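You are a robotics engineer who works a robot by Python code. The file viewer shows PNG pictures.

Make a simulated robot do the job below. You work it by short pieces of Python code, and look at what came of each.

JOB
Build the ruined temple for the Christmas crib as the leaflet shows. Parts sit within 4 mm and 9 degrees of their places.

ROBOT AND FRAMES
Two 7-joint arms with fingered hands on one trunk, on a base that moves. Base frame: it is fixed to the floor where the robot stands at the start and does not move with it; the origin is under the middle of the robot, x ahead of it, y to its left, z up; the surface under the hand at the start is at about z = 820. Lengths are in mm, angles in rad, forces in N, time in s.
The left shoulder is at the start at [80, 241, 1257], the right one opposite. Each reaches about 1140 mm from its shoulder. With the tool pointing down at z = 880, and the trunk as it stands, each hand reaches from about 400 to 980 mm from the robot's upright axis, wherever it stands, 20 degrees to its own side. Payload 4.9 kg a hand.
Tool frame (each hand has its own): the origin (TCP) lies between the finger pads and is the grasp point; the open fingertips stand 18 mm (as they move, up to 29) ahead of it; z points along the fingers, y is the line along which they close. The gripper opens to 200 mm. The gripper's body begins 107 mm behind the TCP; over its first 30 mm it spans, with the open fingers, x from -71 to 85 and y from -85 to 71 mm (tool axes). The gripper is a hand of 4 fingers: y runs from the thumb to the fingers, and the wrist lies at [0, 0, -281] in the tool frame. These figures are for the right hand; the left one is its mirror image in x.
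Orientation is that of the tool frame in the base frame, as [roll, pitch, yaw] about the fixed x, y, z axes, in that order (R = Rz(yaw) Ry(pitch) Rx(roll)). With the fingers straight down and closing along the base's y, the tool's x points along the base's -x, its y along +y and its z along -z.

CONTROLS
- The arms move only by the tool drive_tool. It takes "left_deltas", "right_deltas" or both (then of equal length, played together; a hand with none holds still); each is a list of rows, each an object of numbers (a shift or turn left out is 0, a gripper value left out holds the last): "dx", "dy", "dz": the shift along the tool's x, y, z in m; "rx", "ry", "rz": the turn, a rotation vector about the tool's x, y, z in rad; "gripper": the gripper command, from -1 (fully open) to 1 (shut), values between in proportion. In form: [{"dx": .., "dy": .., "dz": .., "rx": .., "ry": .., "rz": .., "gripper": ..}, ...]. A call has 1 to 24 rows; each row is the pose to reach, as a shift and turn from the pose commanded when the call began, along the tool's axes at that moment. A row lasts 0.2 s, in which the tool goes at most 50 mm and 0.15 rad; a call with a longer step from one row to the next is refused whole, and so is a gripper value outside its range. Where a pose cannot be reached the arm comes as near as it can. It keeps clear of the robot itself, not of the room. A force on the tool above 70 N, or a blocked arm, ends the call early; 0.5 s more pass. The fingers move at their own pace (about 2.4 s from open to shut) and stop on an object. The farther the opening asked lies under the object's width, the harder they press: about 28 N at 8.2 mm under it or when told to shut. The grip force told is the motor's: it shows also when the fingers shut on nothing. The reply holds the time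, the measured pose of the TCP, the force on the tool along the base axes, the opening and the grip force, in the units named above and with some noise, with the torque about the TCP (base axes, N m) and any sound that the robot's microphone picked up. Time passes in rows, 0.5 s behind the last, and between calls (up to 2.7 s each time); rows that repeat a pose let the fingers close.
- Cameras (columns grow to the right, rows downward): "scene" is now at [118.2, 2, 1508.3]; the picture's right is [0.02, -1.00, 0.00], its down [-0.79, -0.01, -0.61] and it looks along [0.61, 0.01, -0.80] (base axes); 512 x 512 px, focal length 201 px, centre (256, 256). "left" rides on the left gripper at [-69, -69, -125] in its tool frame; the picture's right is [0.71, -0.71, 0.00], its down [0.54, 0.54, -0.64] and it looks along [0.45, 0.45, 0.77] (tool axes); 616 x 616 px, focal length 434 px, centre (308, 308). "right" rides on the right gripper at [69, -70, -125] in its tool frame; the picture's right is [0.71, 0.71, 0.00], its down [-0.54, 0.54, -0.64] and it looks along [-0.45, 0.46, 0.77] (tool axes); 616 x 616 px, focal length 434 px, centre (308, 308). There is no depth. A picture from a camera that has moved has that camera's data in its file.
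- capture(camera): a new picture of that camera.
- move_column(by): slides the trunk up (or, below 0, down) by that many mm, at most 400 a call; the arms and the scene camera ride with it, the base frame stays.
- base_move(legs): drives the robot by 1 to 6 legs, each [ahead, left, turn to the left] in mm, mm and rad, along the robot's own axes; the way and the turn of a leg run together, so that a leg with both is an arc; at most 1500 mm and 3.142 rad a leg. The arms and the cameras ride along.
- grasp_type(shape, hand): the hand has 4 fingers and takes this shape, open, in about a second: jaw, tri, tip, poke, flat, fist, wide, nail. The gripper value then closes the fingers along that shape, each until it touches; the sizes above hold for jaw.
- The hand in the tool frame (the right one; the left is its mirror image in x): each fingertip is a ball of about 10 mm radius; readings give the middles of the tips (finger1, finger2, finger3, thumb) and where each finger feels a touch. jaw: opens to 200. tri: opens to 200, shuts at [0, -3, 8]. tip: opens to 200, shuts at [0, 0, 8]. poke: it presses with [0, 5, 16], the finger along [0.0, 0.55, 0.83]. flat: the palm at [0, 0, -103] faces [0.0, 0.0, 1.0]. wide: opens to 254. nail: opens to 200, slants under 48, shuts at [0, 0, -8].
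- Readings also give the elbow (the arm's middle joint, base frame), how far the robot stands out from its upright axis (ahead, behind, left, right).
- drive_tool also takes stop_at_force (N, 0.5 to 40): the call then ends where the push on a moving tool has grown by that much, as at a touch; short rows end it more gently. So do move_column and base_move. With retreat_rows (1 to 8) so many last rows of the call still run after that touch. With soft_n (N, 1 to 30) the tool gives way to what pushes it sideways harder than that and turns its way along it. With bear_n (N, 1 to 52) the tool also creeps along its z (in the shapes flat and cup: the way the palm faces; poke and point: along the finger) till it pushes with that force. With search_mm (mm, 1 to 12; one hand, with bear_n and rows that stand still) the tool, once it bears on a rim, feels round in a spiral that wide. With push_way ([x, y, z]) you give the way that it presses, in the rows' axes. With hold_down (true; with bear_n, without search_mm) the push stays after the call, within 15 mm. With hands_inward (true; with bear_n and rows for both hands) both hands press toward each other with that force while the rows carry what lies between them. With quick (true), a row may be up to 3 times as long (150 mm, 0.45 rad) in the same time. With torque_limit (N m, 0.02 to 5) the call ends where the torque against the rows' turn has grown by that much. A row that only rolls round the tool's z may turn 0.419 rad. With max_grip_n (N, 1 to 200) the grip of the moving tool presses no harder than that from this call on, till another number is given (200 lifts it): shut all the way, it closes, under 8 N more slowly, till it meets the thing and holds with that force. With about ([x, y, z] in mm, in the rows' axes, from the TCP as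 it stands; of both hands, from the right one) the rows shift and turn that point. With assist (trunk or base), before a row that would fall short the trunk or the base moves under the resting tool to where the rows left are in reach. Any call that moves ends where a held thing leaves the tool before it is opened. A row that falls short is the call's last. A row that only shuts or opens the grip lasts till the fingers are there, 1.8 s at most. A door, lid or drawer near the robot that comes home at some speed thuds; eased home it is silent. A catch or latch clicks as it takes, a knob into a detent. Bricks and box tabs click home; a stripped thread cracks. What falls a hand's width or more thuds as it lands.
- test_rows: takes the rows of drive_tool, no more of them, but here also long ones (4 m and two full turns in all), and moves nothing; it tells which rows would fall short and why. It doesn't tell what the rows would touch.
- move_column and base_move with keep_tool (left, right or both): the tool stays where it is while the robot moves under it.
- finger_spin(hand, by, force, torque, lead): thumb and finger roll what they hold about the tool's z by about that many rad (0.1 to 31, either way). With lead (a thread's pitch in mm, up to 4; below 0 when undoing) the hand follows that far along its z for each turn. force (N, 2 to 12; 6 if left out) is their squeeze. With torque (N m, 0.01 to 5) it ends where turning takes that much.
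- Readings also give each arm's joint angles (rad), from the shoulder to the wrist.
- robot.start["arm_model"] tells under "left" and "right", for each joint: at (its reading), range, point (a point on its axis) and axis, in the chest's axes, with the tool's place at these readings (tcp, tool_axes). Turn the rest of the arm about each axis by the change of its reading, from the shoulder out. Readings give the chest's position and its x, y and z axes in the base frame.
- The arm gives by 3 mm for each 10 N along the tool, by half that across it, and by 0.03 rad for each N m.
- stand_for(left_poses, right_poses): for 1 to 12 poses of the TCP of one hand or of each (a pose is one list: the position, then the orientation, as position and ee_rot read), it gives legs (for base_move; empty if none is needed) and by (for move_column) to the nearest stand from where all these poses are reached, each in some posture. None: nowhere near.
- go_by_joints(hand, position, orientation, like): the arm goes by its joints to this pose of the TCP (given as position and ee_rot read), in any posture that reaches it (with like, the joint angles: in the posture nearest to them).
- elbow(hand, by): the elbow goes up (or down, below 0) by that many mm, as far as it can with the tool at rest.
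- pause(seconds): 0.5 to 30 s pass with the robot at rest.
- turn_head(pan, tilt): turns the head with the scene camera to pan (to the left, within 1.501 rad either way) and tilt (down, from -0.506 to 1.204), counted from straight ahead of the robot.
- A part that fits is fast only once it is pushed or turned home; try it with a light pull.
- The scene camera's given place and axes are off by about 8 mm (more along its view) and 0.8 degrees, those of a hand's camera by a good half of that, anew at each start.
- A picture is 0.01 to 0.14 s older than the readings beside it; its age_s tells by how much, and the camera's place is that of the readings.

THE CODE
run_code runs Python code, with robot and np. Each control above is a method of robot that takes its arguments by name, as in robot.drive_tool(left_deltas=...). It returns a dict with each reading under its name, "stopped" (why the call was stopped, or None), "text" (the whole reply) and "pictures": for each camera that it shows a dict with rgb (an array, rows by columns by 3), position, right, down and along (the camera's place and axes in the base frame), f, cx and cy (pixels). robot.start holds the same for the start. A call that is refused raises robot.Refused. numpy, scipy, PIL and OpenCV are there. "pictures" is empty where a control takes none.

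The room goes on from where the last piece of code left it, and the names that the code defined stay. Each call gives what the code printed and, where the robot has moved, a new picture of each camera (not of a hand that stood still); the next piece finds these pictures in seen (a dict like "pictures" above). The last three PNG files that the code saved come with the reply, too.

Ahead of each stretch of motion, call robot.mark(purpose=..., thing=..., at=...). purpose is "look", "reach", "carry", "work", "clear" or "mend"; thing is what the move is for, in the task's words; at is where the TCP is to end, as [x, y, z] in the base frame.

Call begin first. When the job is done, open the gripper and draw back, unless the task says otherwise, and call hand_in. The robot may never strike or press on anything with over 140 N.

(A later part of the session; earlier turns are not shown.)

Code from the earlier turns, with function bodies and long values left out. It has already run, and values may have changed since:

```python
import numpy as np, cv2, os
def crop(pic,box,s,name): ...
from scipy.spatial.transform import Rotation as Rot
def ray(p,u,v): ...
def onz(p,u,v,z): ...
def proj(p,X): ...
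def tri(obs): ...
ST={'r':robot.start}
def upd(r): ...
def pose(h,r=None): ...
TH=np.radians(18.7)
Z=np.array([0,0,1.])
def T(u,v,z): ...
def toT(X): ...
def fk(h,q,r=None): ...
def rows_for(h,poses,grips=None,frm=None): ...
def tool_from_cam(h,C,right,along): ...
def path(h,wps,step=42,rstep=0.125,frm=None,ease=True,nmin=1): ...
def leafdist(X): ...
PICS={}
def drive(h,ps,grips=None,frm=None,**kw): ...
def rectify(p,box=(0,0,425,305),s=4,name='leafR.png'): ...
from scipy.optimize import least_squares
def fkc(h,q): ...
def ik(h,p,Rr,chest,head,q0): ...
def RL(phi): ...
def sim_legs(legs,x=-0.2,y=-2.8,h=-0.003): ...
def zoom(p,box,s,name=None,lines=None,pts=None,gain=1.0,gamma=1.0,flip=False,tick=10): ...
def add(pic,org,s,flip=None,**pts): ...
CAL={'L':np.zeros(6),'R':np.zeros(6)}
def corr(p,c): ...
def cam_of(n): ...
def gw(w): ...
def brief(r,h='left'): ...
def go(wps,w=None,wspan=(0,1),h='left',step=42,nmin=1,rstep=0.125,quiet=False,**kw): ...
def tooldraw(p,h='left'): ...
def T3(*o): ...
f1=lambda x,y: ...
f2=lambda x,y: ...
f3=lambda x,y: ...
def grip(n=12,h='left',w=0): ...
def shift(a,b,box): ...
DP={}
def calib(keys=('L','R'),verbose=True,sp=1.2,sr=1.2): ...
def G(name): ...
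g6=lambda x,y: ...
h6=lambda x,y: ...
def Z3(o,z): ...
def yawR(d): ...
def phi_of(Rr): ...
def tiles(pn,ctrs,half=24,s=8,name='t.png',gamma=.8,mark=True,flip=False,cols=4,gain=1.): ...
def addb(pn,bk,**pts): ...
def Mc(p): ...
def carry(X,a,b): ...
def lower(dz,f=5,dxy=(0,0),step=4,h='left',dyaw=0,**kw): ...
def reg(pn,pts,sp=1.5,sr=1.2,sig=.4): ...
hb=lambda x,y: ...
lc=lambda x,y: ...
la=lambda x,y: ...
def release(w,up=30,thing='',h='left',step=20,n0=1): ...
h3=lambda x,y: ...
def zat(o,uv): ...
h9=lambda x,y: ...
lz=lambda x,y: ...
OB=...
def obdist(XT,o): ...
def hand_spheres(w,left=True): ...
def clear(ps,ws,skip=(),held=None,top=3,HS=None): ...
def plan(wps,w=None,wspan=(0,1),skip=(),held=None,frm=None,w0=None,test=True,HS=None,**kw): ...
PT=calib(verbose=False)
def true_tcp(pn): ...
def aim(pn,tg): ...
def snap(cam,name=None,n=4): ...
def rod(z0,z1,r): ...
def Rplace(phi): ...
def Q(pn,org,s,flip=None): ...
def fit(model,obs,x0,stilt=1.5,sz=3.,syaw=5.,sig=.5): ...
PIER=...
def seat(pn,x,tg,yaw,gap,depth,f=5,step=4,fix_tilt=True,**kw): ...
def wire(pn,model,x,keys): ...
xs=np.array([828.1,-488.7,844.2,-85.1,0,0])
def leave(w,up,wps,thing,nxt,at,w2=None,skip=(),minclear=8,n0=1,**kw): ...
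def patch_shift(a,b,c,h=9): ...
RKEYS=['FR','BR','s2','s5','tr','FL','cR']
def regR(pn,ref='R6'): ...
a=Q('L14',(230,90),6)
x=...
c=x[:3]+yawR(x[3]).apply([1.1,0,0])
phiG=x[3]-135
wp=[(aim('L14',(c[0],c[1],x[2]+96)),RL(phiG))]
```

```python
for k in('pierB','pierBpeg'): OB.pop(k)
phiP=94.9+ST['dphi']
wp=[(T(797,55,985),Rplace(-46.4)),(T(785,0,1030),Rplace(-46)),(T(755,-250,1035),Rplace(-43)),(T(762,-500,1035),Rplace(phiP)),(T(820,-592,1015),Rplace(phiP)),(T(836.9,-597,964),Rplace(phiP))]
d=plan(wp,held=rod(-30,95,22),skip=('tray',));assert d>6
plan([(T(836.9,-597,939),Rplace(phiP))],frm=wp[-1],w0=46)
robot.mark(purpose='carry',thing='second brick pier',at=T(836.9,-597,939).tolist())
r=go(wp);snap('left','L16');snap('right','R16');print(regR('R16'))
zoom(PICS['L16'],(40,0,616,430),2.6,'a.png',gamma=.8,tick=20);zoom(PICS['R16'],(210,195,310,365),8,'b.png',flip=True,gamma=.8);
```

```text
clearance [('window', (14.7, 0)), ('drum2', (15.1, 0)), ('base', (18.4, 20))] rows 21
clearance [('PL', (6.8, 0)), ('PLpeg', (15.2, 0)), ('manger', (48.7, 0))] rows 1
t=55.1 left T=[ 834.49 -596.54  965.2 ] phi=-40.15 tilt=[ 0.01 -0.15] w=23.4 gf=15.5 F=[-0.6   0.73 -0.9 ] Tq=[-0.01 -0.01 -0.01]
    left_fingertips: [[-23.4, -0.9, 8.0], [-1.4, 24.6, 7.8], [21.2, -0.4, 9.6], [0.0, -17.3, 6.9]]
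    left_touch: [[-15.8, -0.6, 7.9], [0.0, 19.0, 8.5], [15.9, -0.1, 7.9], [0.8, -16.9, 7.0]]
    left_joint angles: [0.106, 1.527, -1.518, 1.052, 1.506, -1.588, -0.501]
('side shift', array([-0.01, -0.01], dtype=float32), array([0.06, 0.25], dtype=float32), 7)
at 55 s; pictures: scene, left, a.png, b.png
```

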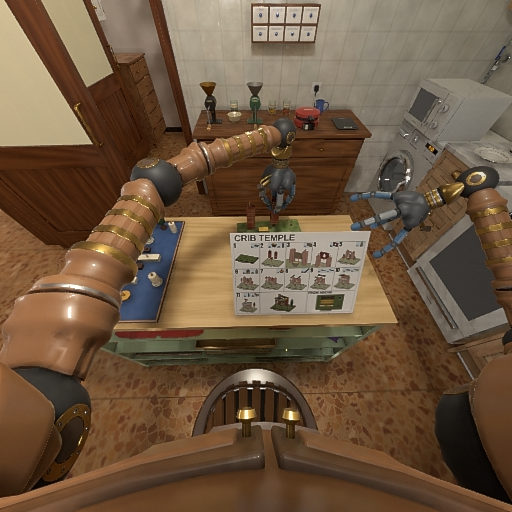

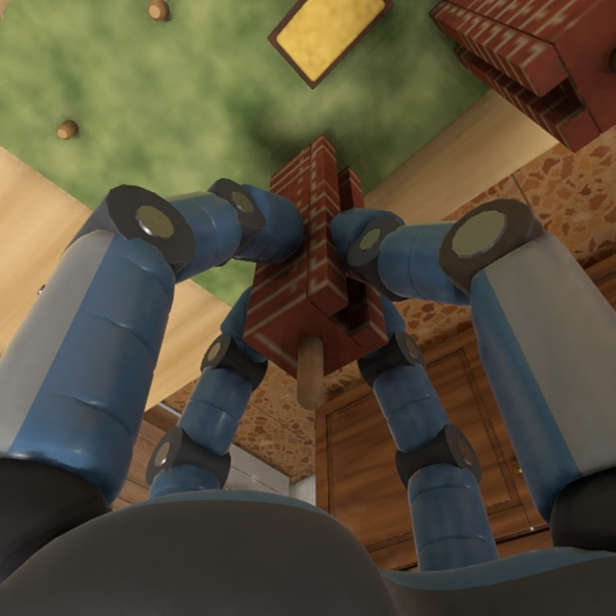

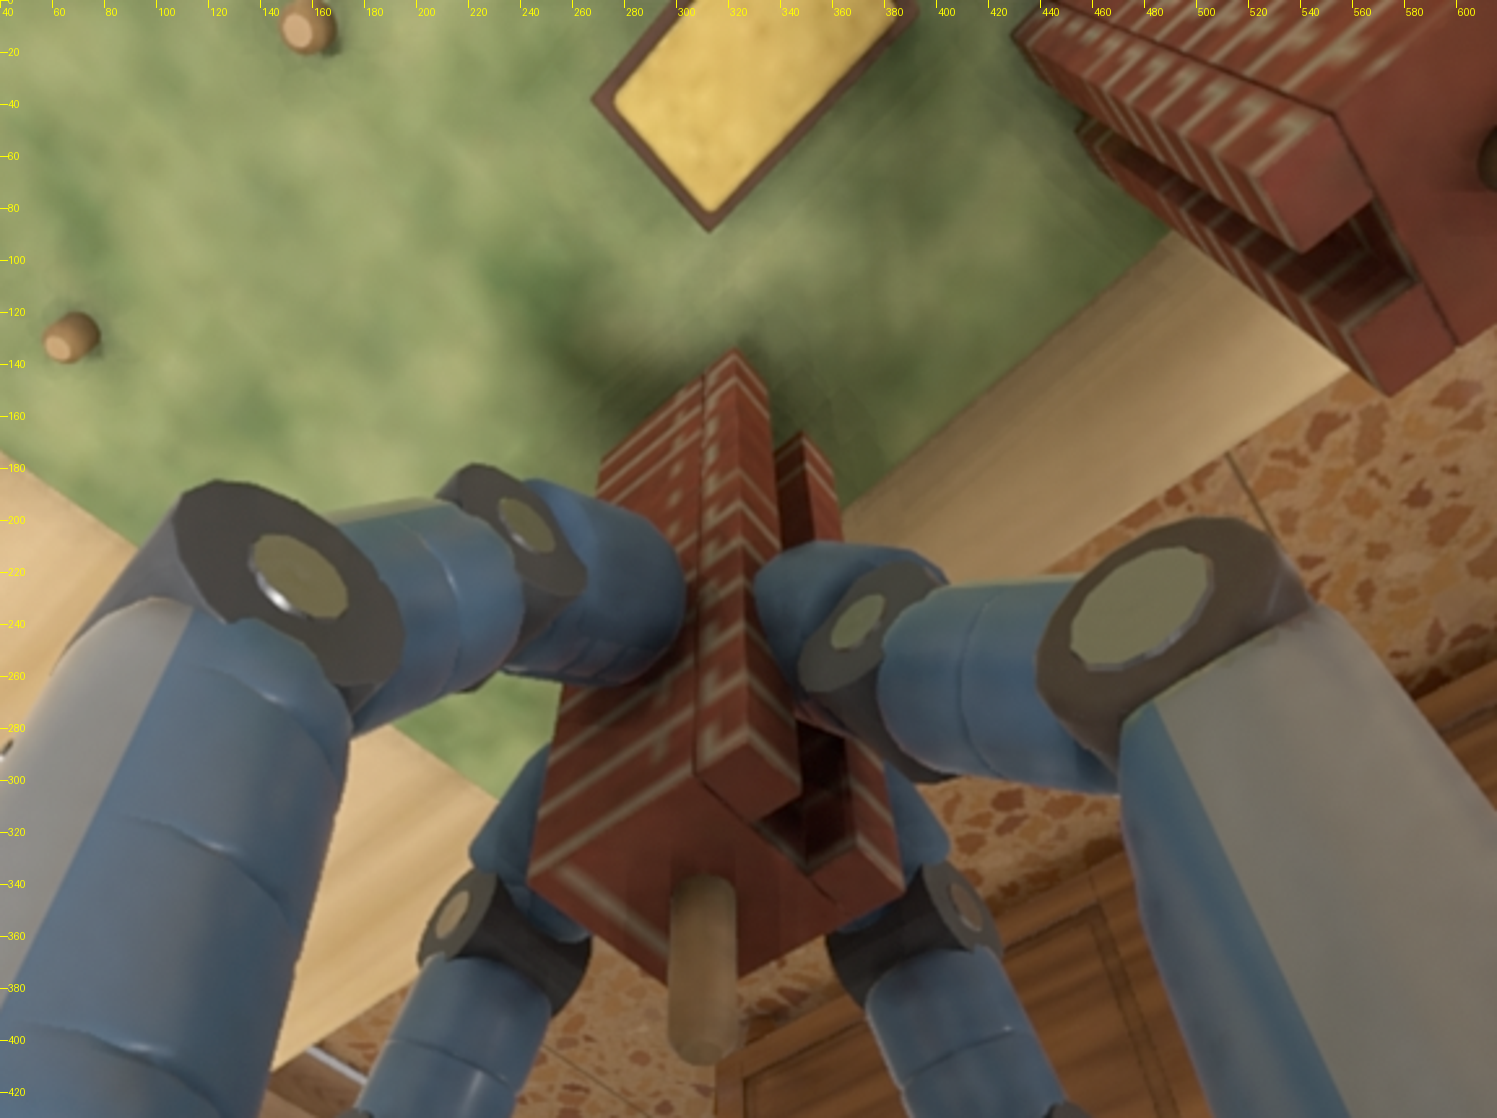

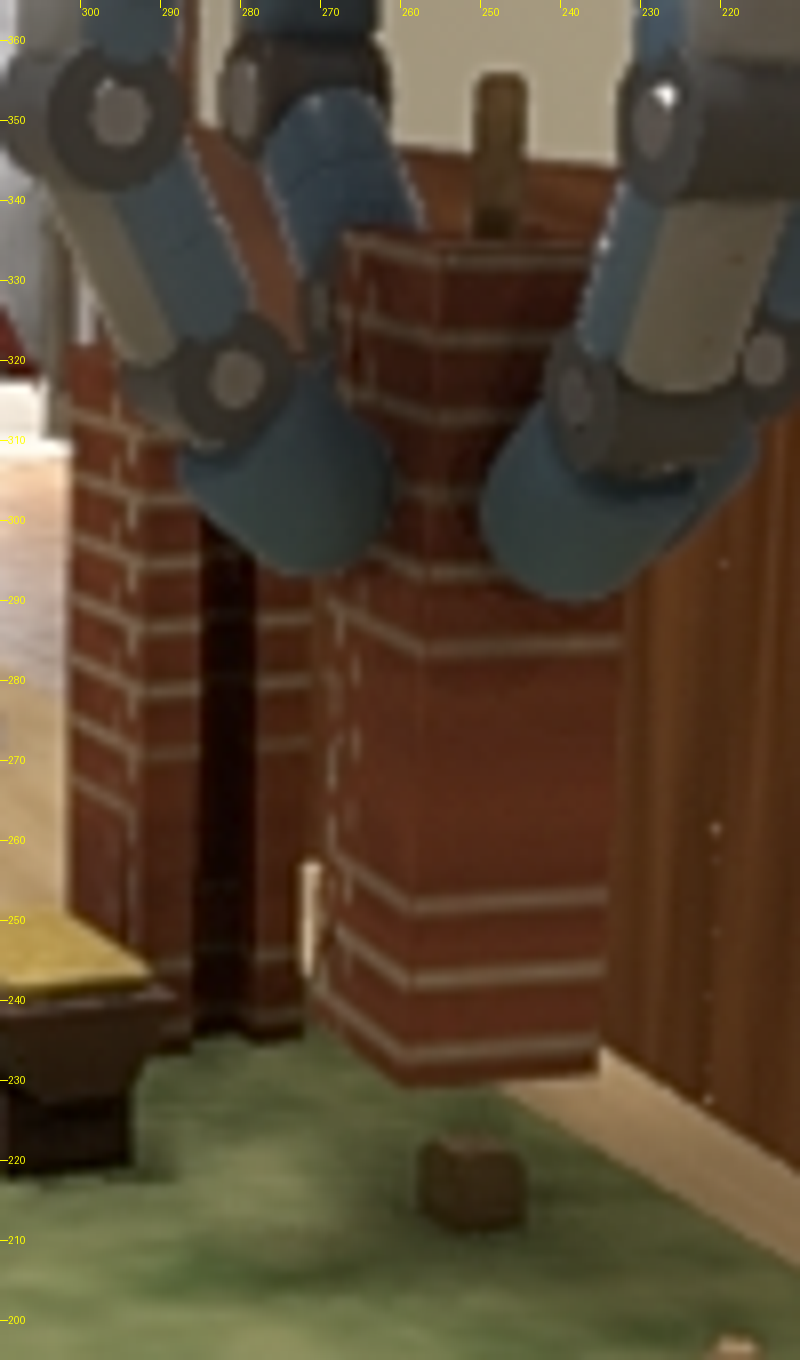

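```python
a=Q('L16',(40,0),2.6);b=Q('R16',(210,195),8,(800,1360))
def mp(model,x,k): return tuple(Rot.from_rotvec(np.radians([-x[5],x[4],0])).apply(yawR(x[3]).apply(model[k]))+x[:3])
reg('L16',{'cM':a(297,29)[1:],'cR':a(57,347)[1:],mp(PIER,xs,'tRo'):a(1259,176)[1:],mp(PIER,xs,'tLo'):a(1391,397)[1:]})
c=Q('R14',(240,205),8,(800,1120))
xPL=fit(PIER,[('tRo',a(1259,176)),('tRi',a(1302,251)),('tLi',a(1348,330)),('tLo',a(1391,397)),('bRo',a(1010,37)),('peg',c(428,48)),('bLo',c(548,880)),('tLo',c(558,197))],xs[:4],stilt=.3,sz=.7)
x=fit(PIER,[('bLo',a(734,347)),('bNL',a(601,460)),('bRi',a(803,430)),('bRo',a(836,472)),('tLo',a(747,730)),('tLi',a(800,787)),('tRi',a(850,838)),('tRo',a(906,891)),('tNL',a(529,885)),('peg',a(702,1048)),
 ('bLo',b(312,1008)),('bNL',b(403,1089)),('bNR',b(599,1075)),('tLo',b(342,232)),('peg',b(501,73))],(836,-597,870,95))
print(PT['pR'],true_tcp('L16'))
```

```text
L16 dpos [-0.01 -1.2  -0.83] drot [-1.36  0.32 -2.48] res [ 0.2  0.1 -0.3  0.5 -0.1  0.4  0.1 -0.8]
fit [ 828.22 -489.11  844.62  -85.52   -0.16    0.09] +- [0.26 0.21 0.31 0.27 0.11 0.1 ] res [-0.5 -0.2  0.3  0.1  1.   0.6 -0.7 -0.3 -0.  -0.2  0.3 -0.4 -0.2 -0.3  0.4 -0.1]
fit [ 834.33 -598.45  871.2    90.9     0.57   -1.11] +- [0.14 0.13 0.19 0.2  0.07 0.07] res [ 0.7  0.7  0.4  1.1  0.   0.1 -1.4 -2.5 -0.3  1.7  0.2 -0.2  3.2  1.4 -0.5 -1.9 -1.9 -1.9 -0.6  1.  -0.4 -1.4 -0.7 -0.6 -0.8 -0.   0.5  0.1  0.6  0.1]
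[ 836.89 -597.79  856.42] [ 834.76 -597.72  965.21]
at 55 s; pictures: none, as the robot has not moved
```

```python
def outline(pn,model,x,chains): return [[proj(G(pn),T(*mp(model,x,k))).tolist() for k in ch] for ch in chains]
PCH=[['tLo','tLi'],['tRi','tRo','tNR','tNL','tLo'],['bNL','bLo','bLi'],['bRi','bRo'],['bLo','tLo'],['bRo','tRo'],['bNL','tNL']]
zoom(PICS['L16'],(230,120,400,420),5.5,'a.png',gamma=.6,pts=wire('L16',PIER,x,list(PIER)));
zoom(PICS['L15'],(230,120,400,420),5.5,'b.png',gamma=.6);
```

```text
at 55 s; pictures: a.png, b.png
```

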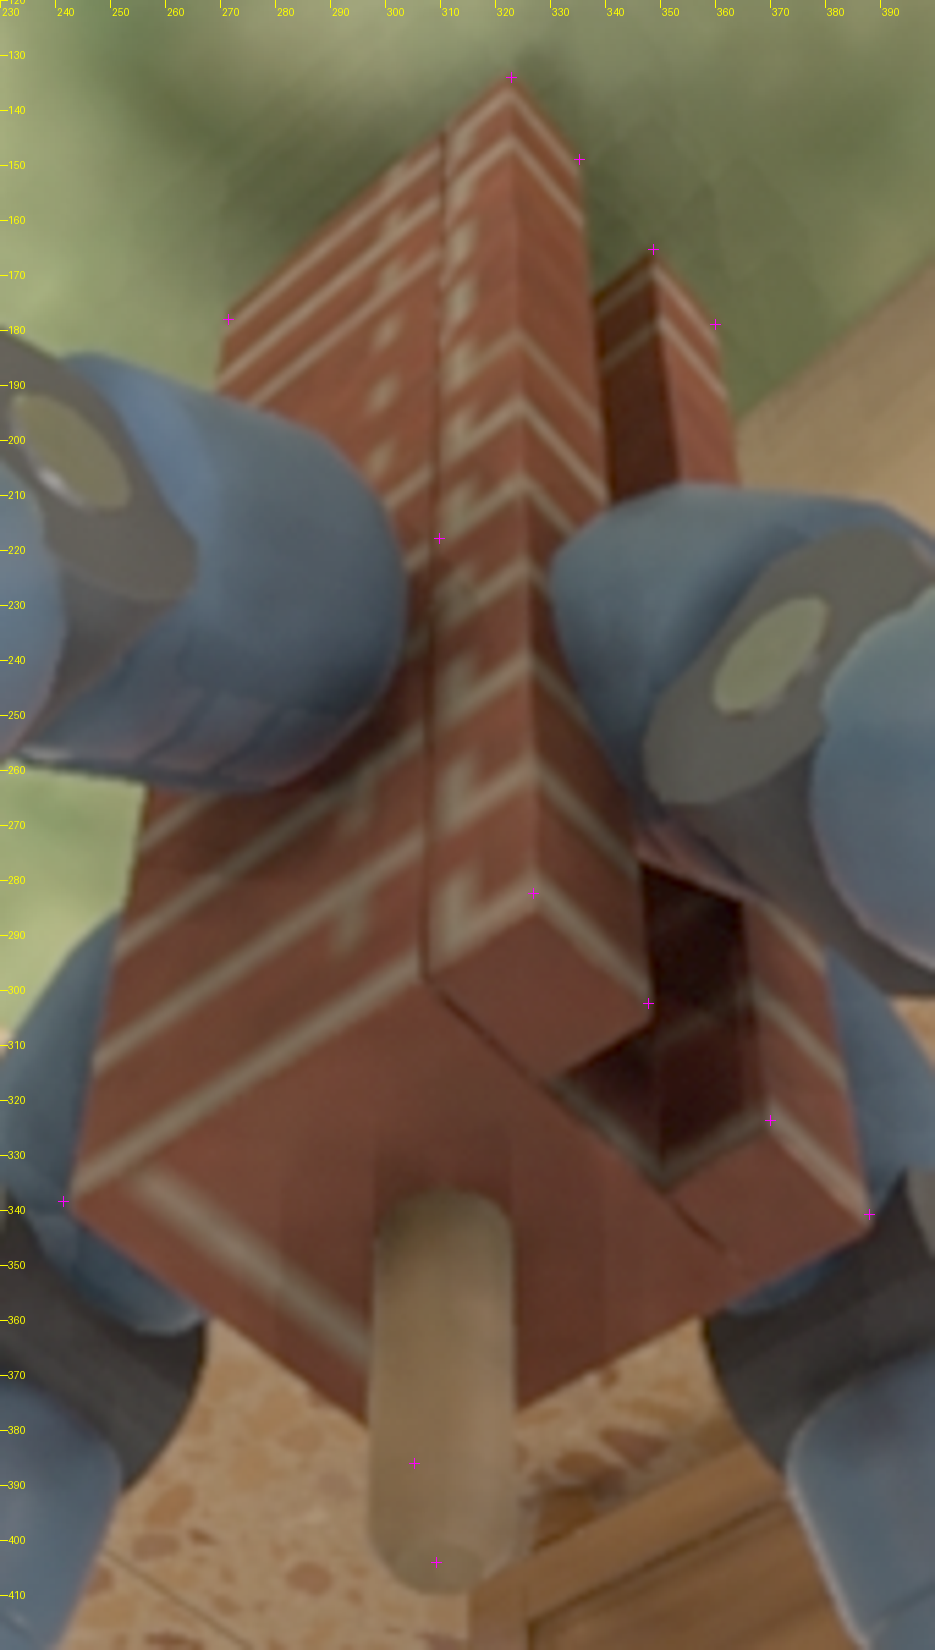

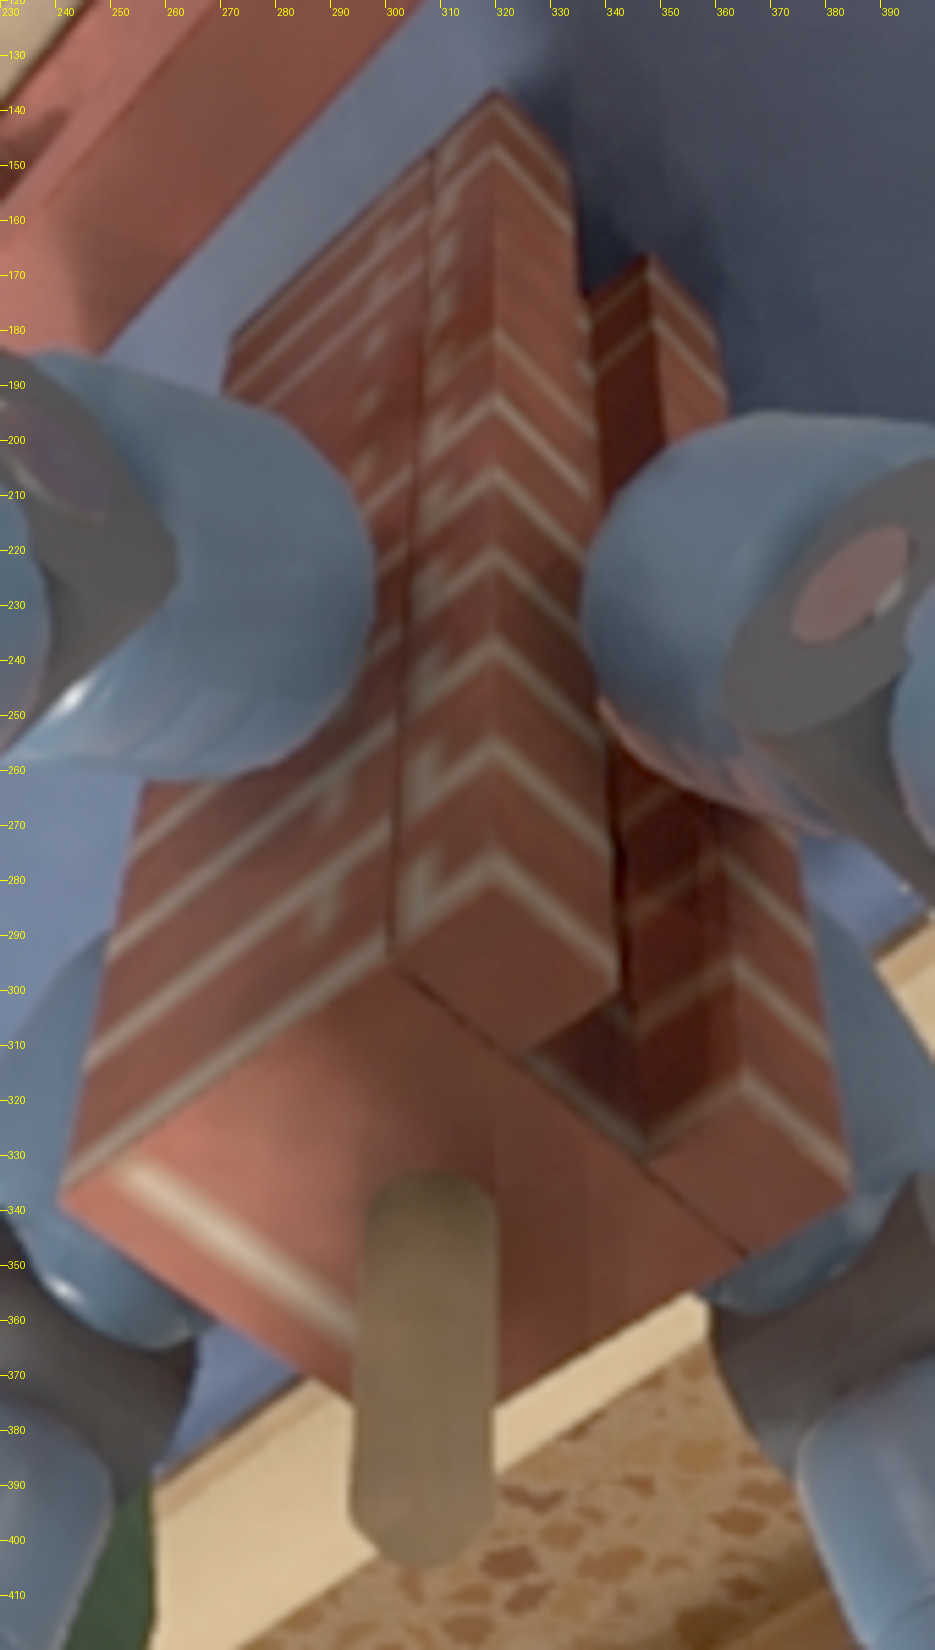

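```python
a=Q('L16',(230,120),5.5)
x=fit(PIER,[('bLo',a(510,74)),('bNL',a(228,312)),('bLi',a(579,155)),('bRi',a(655,252)),('bRo',a(716,324)),('tLo',a(537,900)),('tLi',a(654,1017)),('tRi',a(772,1122)),('tRo',a(873,1225)),('tNL',a(69,1208)),('peg',a(441,1567)),
 ('bLo',b(312,1008)),('bNL',b(403,1089)),('bNR',b(599,1075)),('tLo',b(342,232)),('peg',b(501,73))],(836,-597,870,95))
assert abs(x[3]-91)<1.5
r=seat('L16',x,PT['pR'],94.8,12,19)
snap('right','R17');snap('left','L17');print(regR('R17'))
xs2=np.array([836.9,-597.8,844.4,94.9,0,0])
zoom(PICS['R17'],(210,195,310,345),8,'b.png',flip=True,gamma=.8,pts=wire('R17',PIER,xs2,['bLo','bNL','bNR','tLo','tNL','tNR','peg']));
```

```text
fit [ 833.94 -598.23  871.39   90.58    0.92   -1.24] +- [0.13 0.12 0.19 0.2  0.07 0.07] res [ 0.4  0.1 -0.1  0.4  0.2  0.3 -0.2 -0.9 -0.1 -0.3  0.5  0.4 -0.1 -1.   0.4  1.  -0.3 -0.7 -0.5 -0.2 -0.1  0.6 -0.1 -1.1 -0.2 -0.3 -0.4  0.   0.1  0.3  0.2
  0.2]
shift [ 1.27  2.41 -0.03] z start 965.2
STOPPED: stopped in row 8 (left hand): the force on the tool changed by as much as was asked; the commanded pose now lies on the row's line, as far along as the tool got
t=57.4 left T=[ 834.35 -594.17  939.6 ] phi=-36.14 tilt=[ 0.94 -1.22] w=23.7 gf=14.7 F=[ 0.66  0.09 -0.9 ] Tq=[-0.05 -0.06  0.03]
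    left_fingertips: [[-23.2, -1.2, 6.7], [-1.4, 24.6, 7.8], [22.3, 0.2, 8.1], [0.0, -17.3, 6.9]]
    left_touch: [[-15.7, -0.5, 7.4], [-0.3, 19.1, 7.8], [15.9, 0.5, 7.9], [1.3, -16.6, 8.1]]
    left_joint angles: [0.129, 1.506, -1.546, 1.086, 1.496, -1.531, -0.421]
    stopped in row 8 (left hand): the force on the tool changed by as much as was asked; the commanded pose now lies on the row's line, as far along as the tool got
sank 25.600000000000023 foot z ~ 845.7865503392389
('side shift', array([0.21, 0.2 ], dtype=float32), array([0.06, 0.21], dtype=float32), 7)
at 57 s; pictures: scene, left, b.png
```

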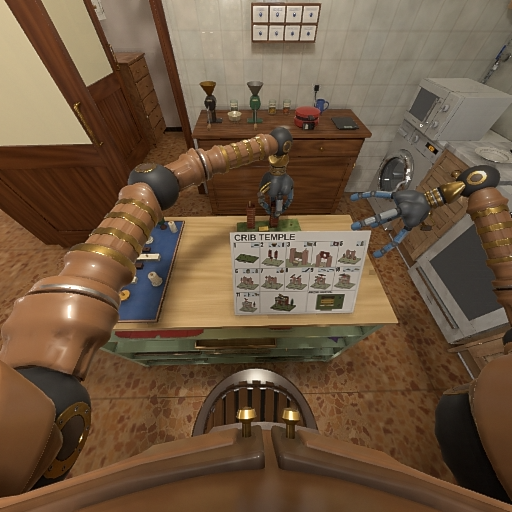

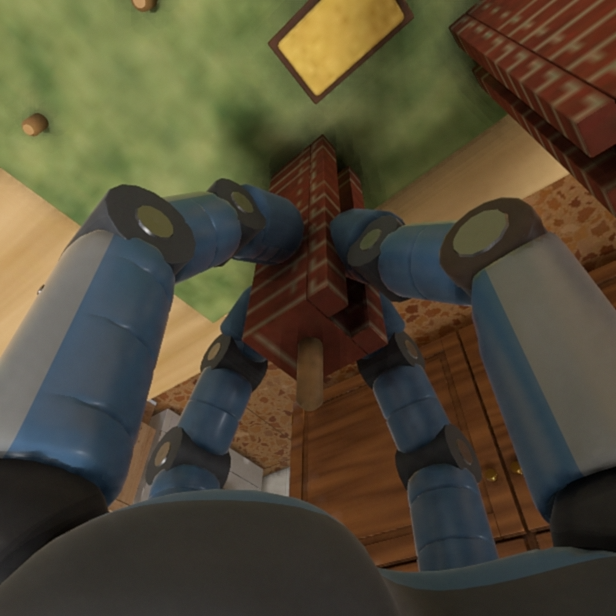

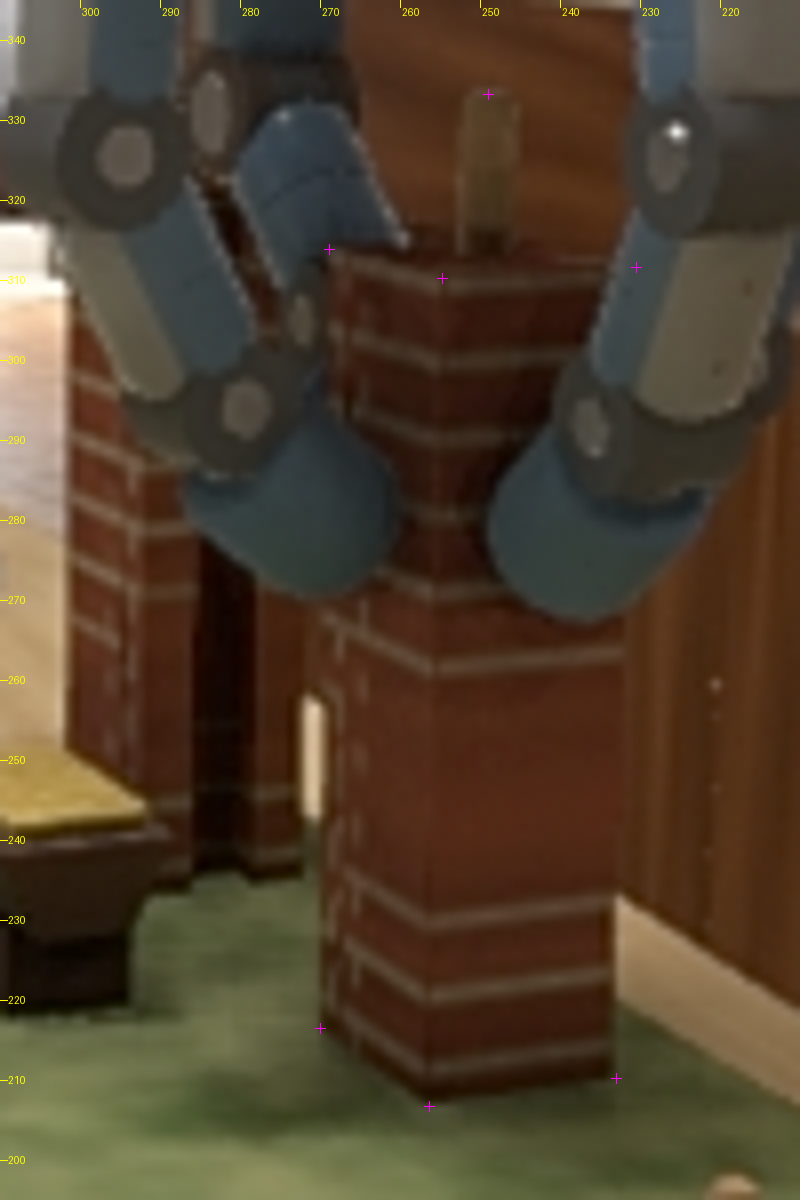

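```python
OB['PR']=(836.7,-595.9,16,18,4.9,844,966,0);OB['PRpeg']=(836.9,-597.8,4,4,0,966,991,1)
p,Rr=pose('left')
plan([(p+Z*45,Rr),(p+Z*85,Rr)],w0=46,step=20)
robot.mark(purpose='clear',thing='second brick pier',at=(p+Z*110).tolist())
ps=[(p,Rr)]+path('left',[(p+Z*60,Rr),(p+Z*112,RL(-30))],step=28)[0]
r=drive('left',ps,[gw(46)]+[None]*30);brief(r)
robot.mark(purpose='reach',thing='stone wall',at=T(754.5,163,882).tolist())
r=upd(robot.grasp_type(shape='tip',hand='left'));ST['wleft']=200;brief(r)
snap('right','R18');snap('left','L18');print(regR('R18'))
zoom(PICS['R18'],(90,190,420,520),4,'b.png',flip=True,gamma=.8,tick=20);
```

```text
clearance [('PR', (2.7, 0)), ('PL', (8.3, 0)), ('PLpeg', (12.6, 0))] rows 6
t=60.0 left T=[ 836.27 -595.98 1050.1 ] phi=-29.44 tilt=[ 0.29 -0.19] w=46.6 gf=0.0 F=[ 0.38 -0.13 -0.6 ] Tq=[ 0.02  0.03 -0.04]
    left_fingertips: [[-32.6, 0.1, 7.9], [0.1, 33.4, 8.0], [32.6, -0.4, 7.9], [0.4, -33.3, 8.5]]
    left_joint angles: [0.103, 1.628, -1.47, 1.038, 1.566, -1.677, -0.323]
t=60.9 left T=[ 835.7  -596.42 1050.  ] phi=-29.55 tilt=[ 0.15 -0.11] w=190.4 gf=0.0 F=[ 0.28 -0.41 -0.2 ] Tq=[-0.   -0.01  0.01]
    left_fingertips: [[-135.7, 0.0, -4.9], [0.4, 108.0, 8.8], [135.0, 0.2, -4.4], [-0.4, -107.9, 9.4]]
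    left_joint angles: [0.103, 1.627, -1.47, 1.038, 1.564, -1.677, -0.323]
('side shift', array([-0.04,  0.13], dtype=float32), array([0.28, 0.26], dtype=float32), 7)
at 61 s; pictures: scene, left, b.png
```

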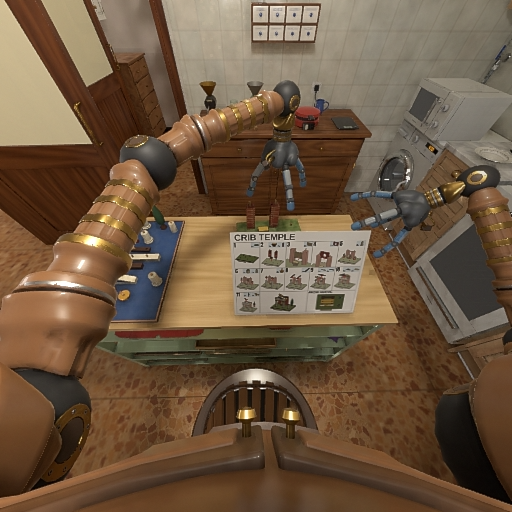

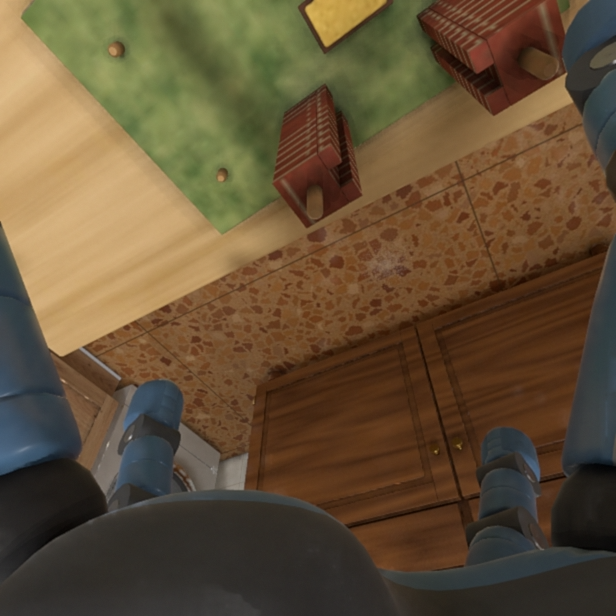

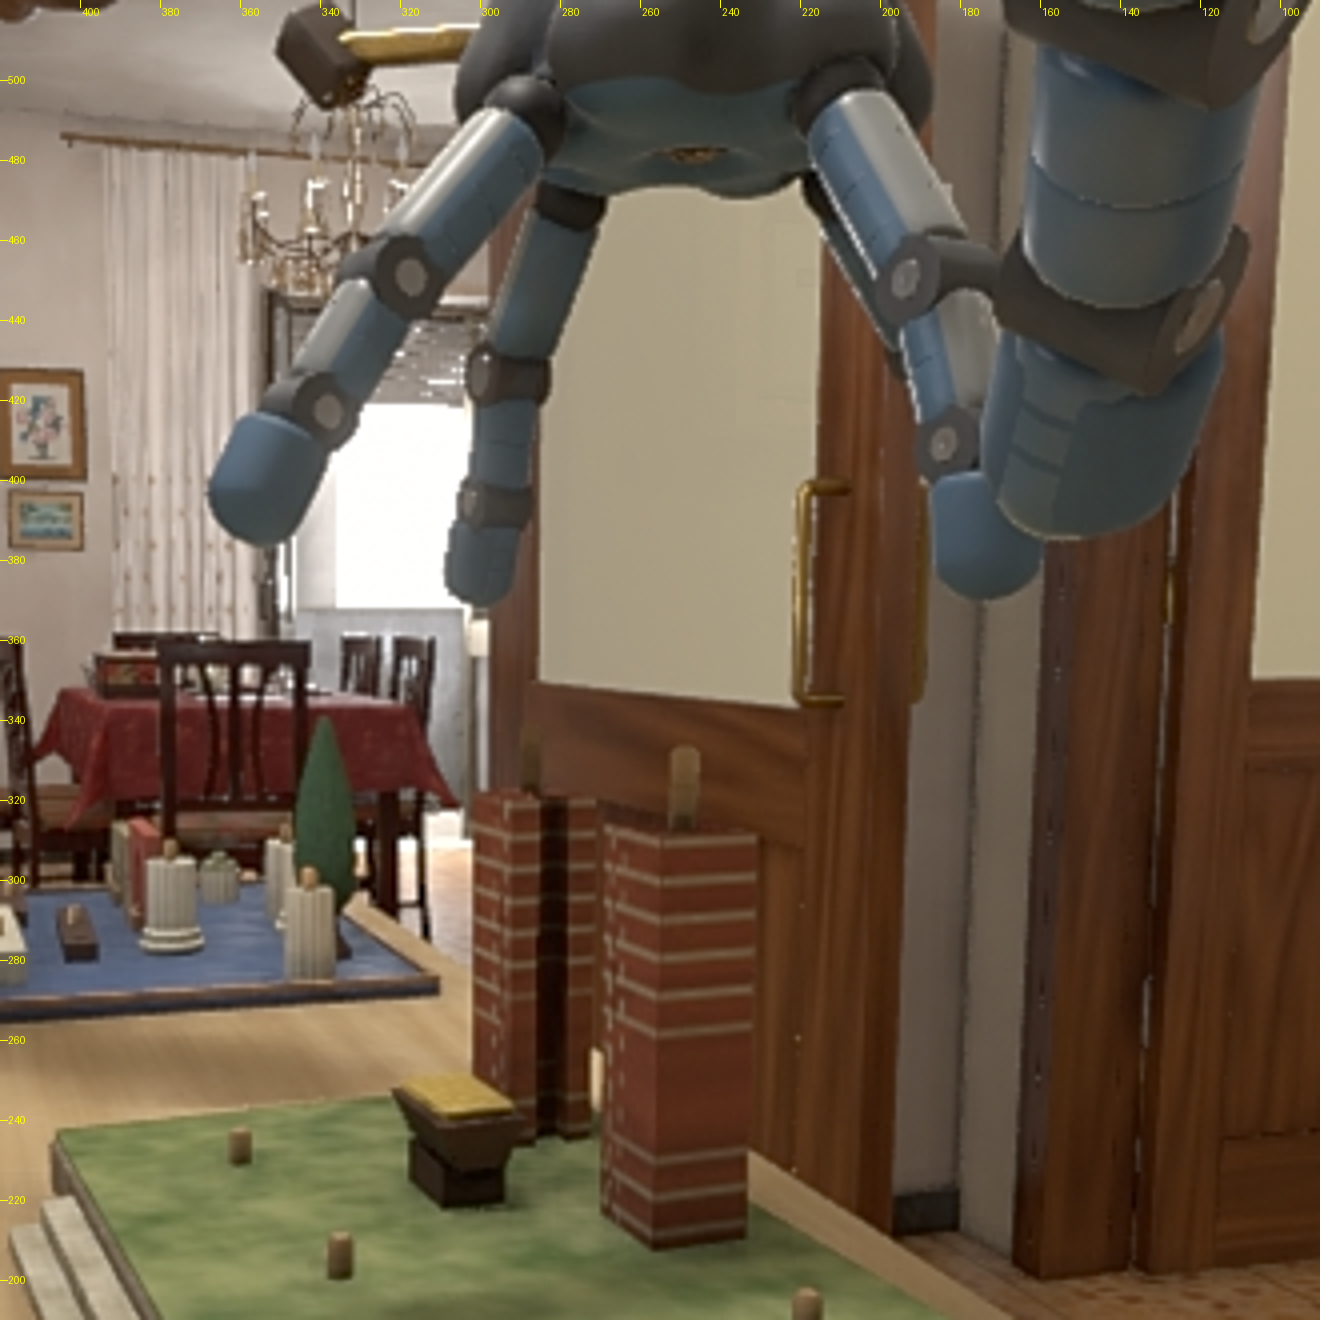

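```python
zoom(PICS['L18'],(200,0,580,245),4,'a.png',gamma=.65,tick=20)
bk=tiles('L18',[proj(G('L18'),T(*PT[k])) for k in('cR','tr','FR','BR')],half=18,s=9)
zoom(PICS['L10'],(245,405,415,515),8,'b.png',gamma=.7)
```

```text
at 61 s; pictures: a.png, t.png, b.png
```

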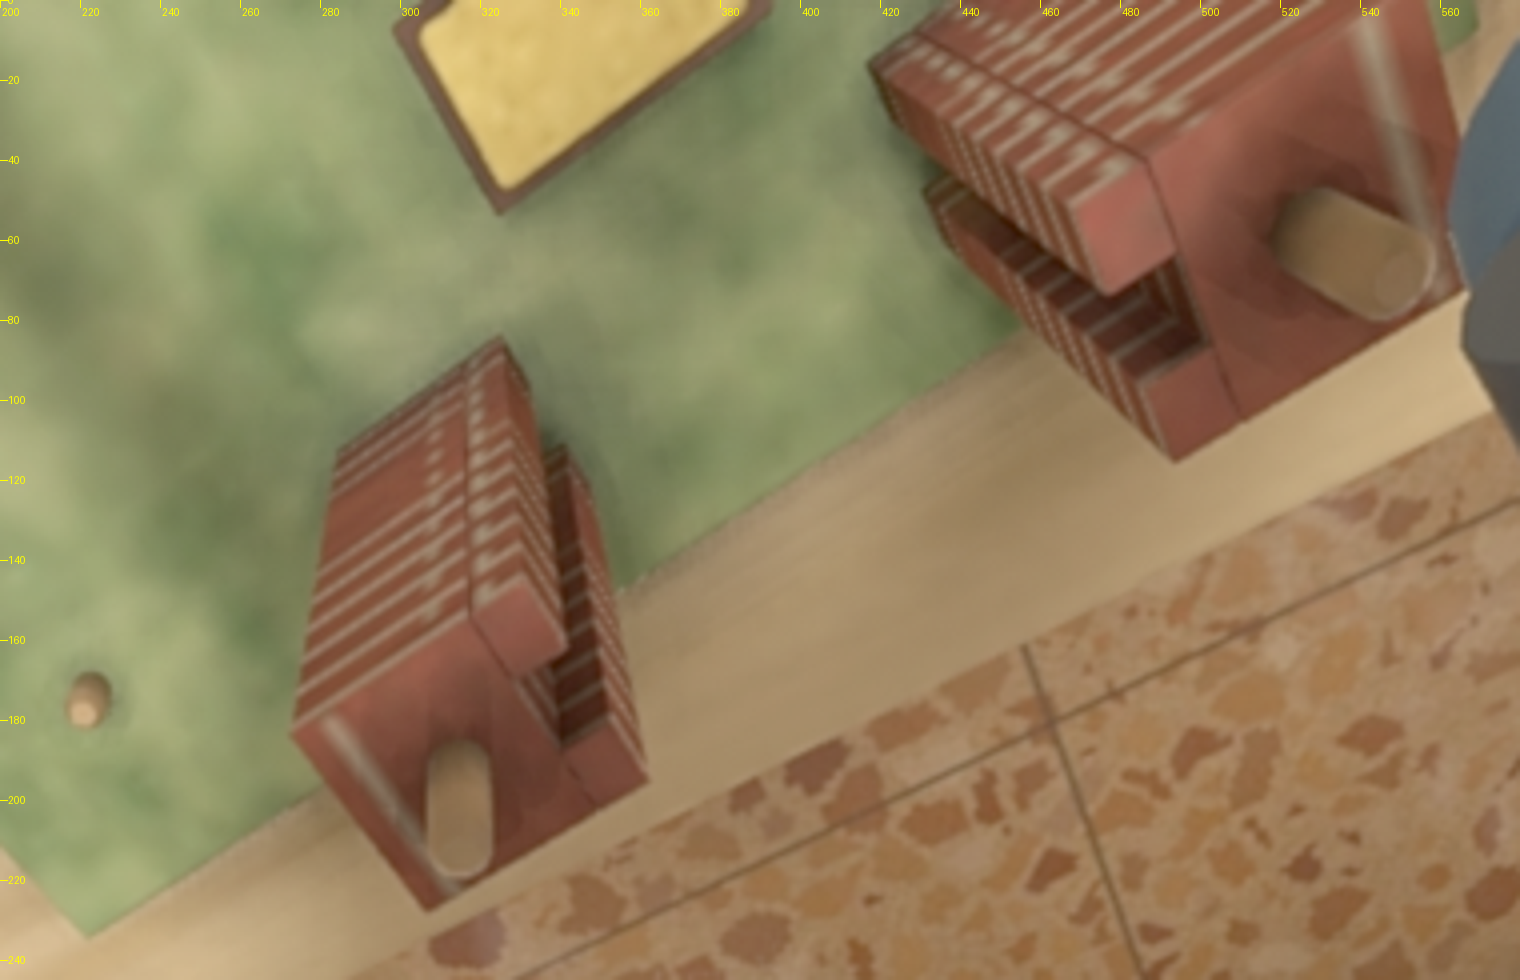

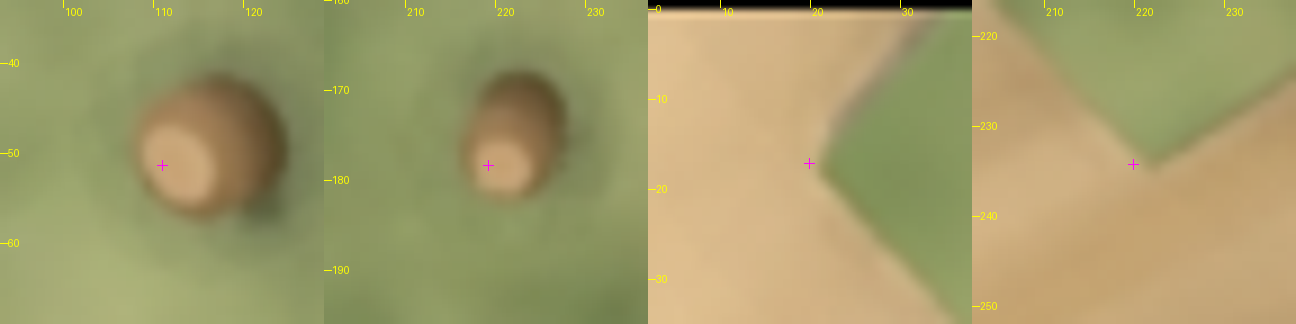

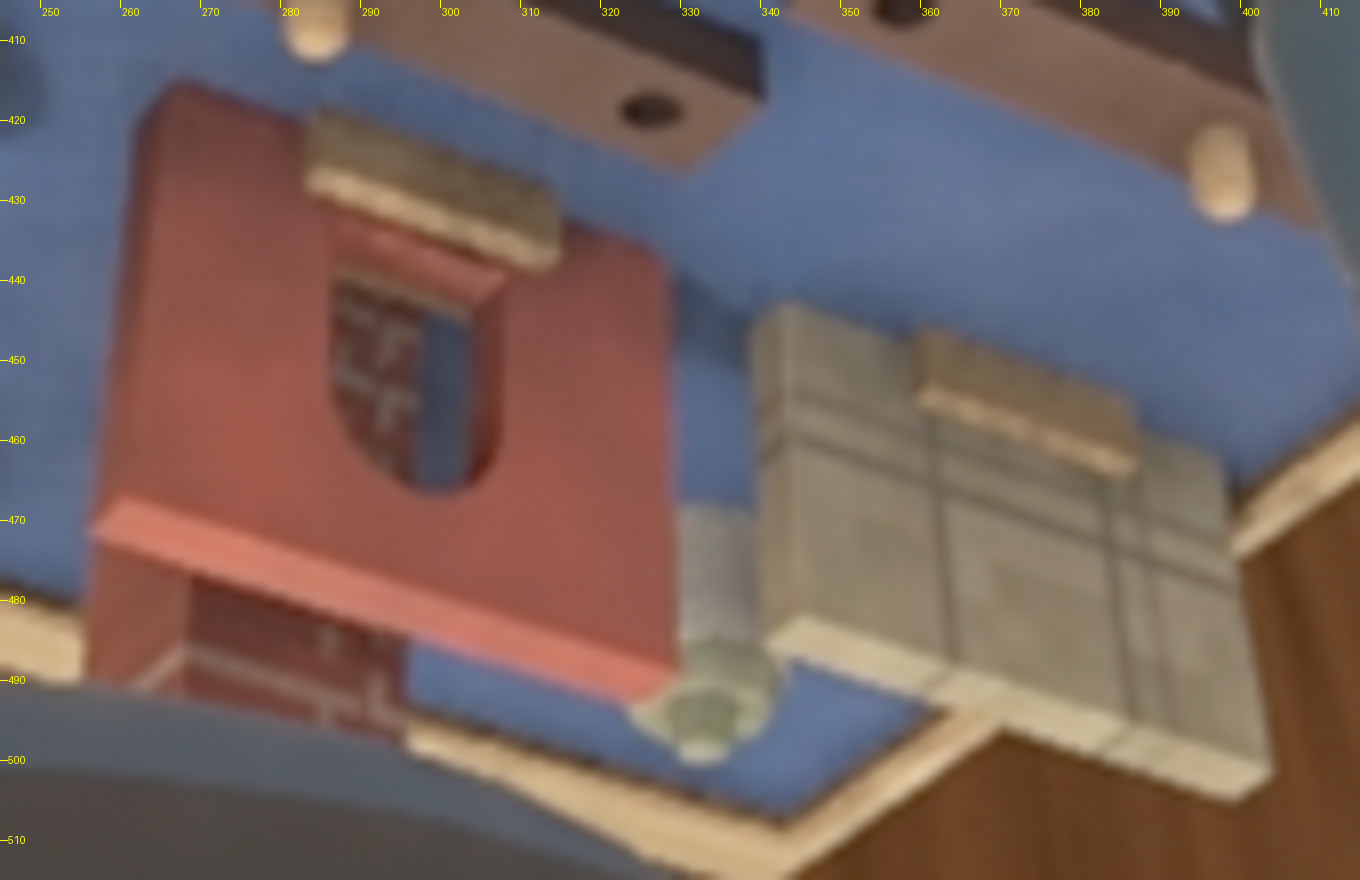

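```python
zoom(PICS['L2'],(360,245,520,375),8,'a.png',gamma=.8);zoom(PICS['L14'],(190,0,400,170),6,'b.png',gamma=.7);zoom(PICS['L0'],(110,0,200,110),8,'c.png',gamma=.8);
```

```text
at 61 s; pictures: a.png, b.png, c.png
```

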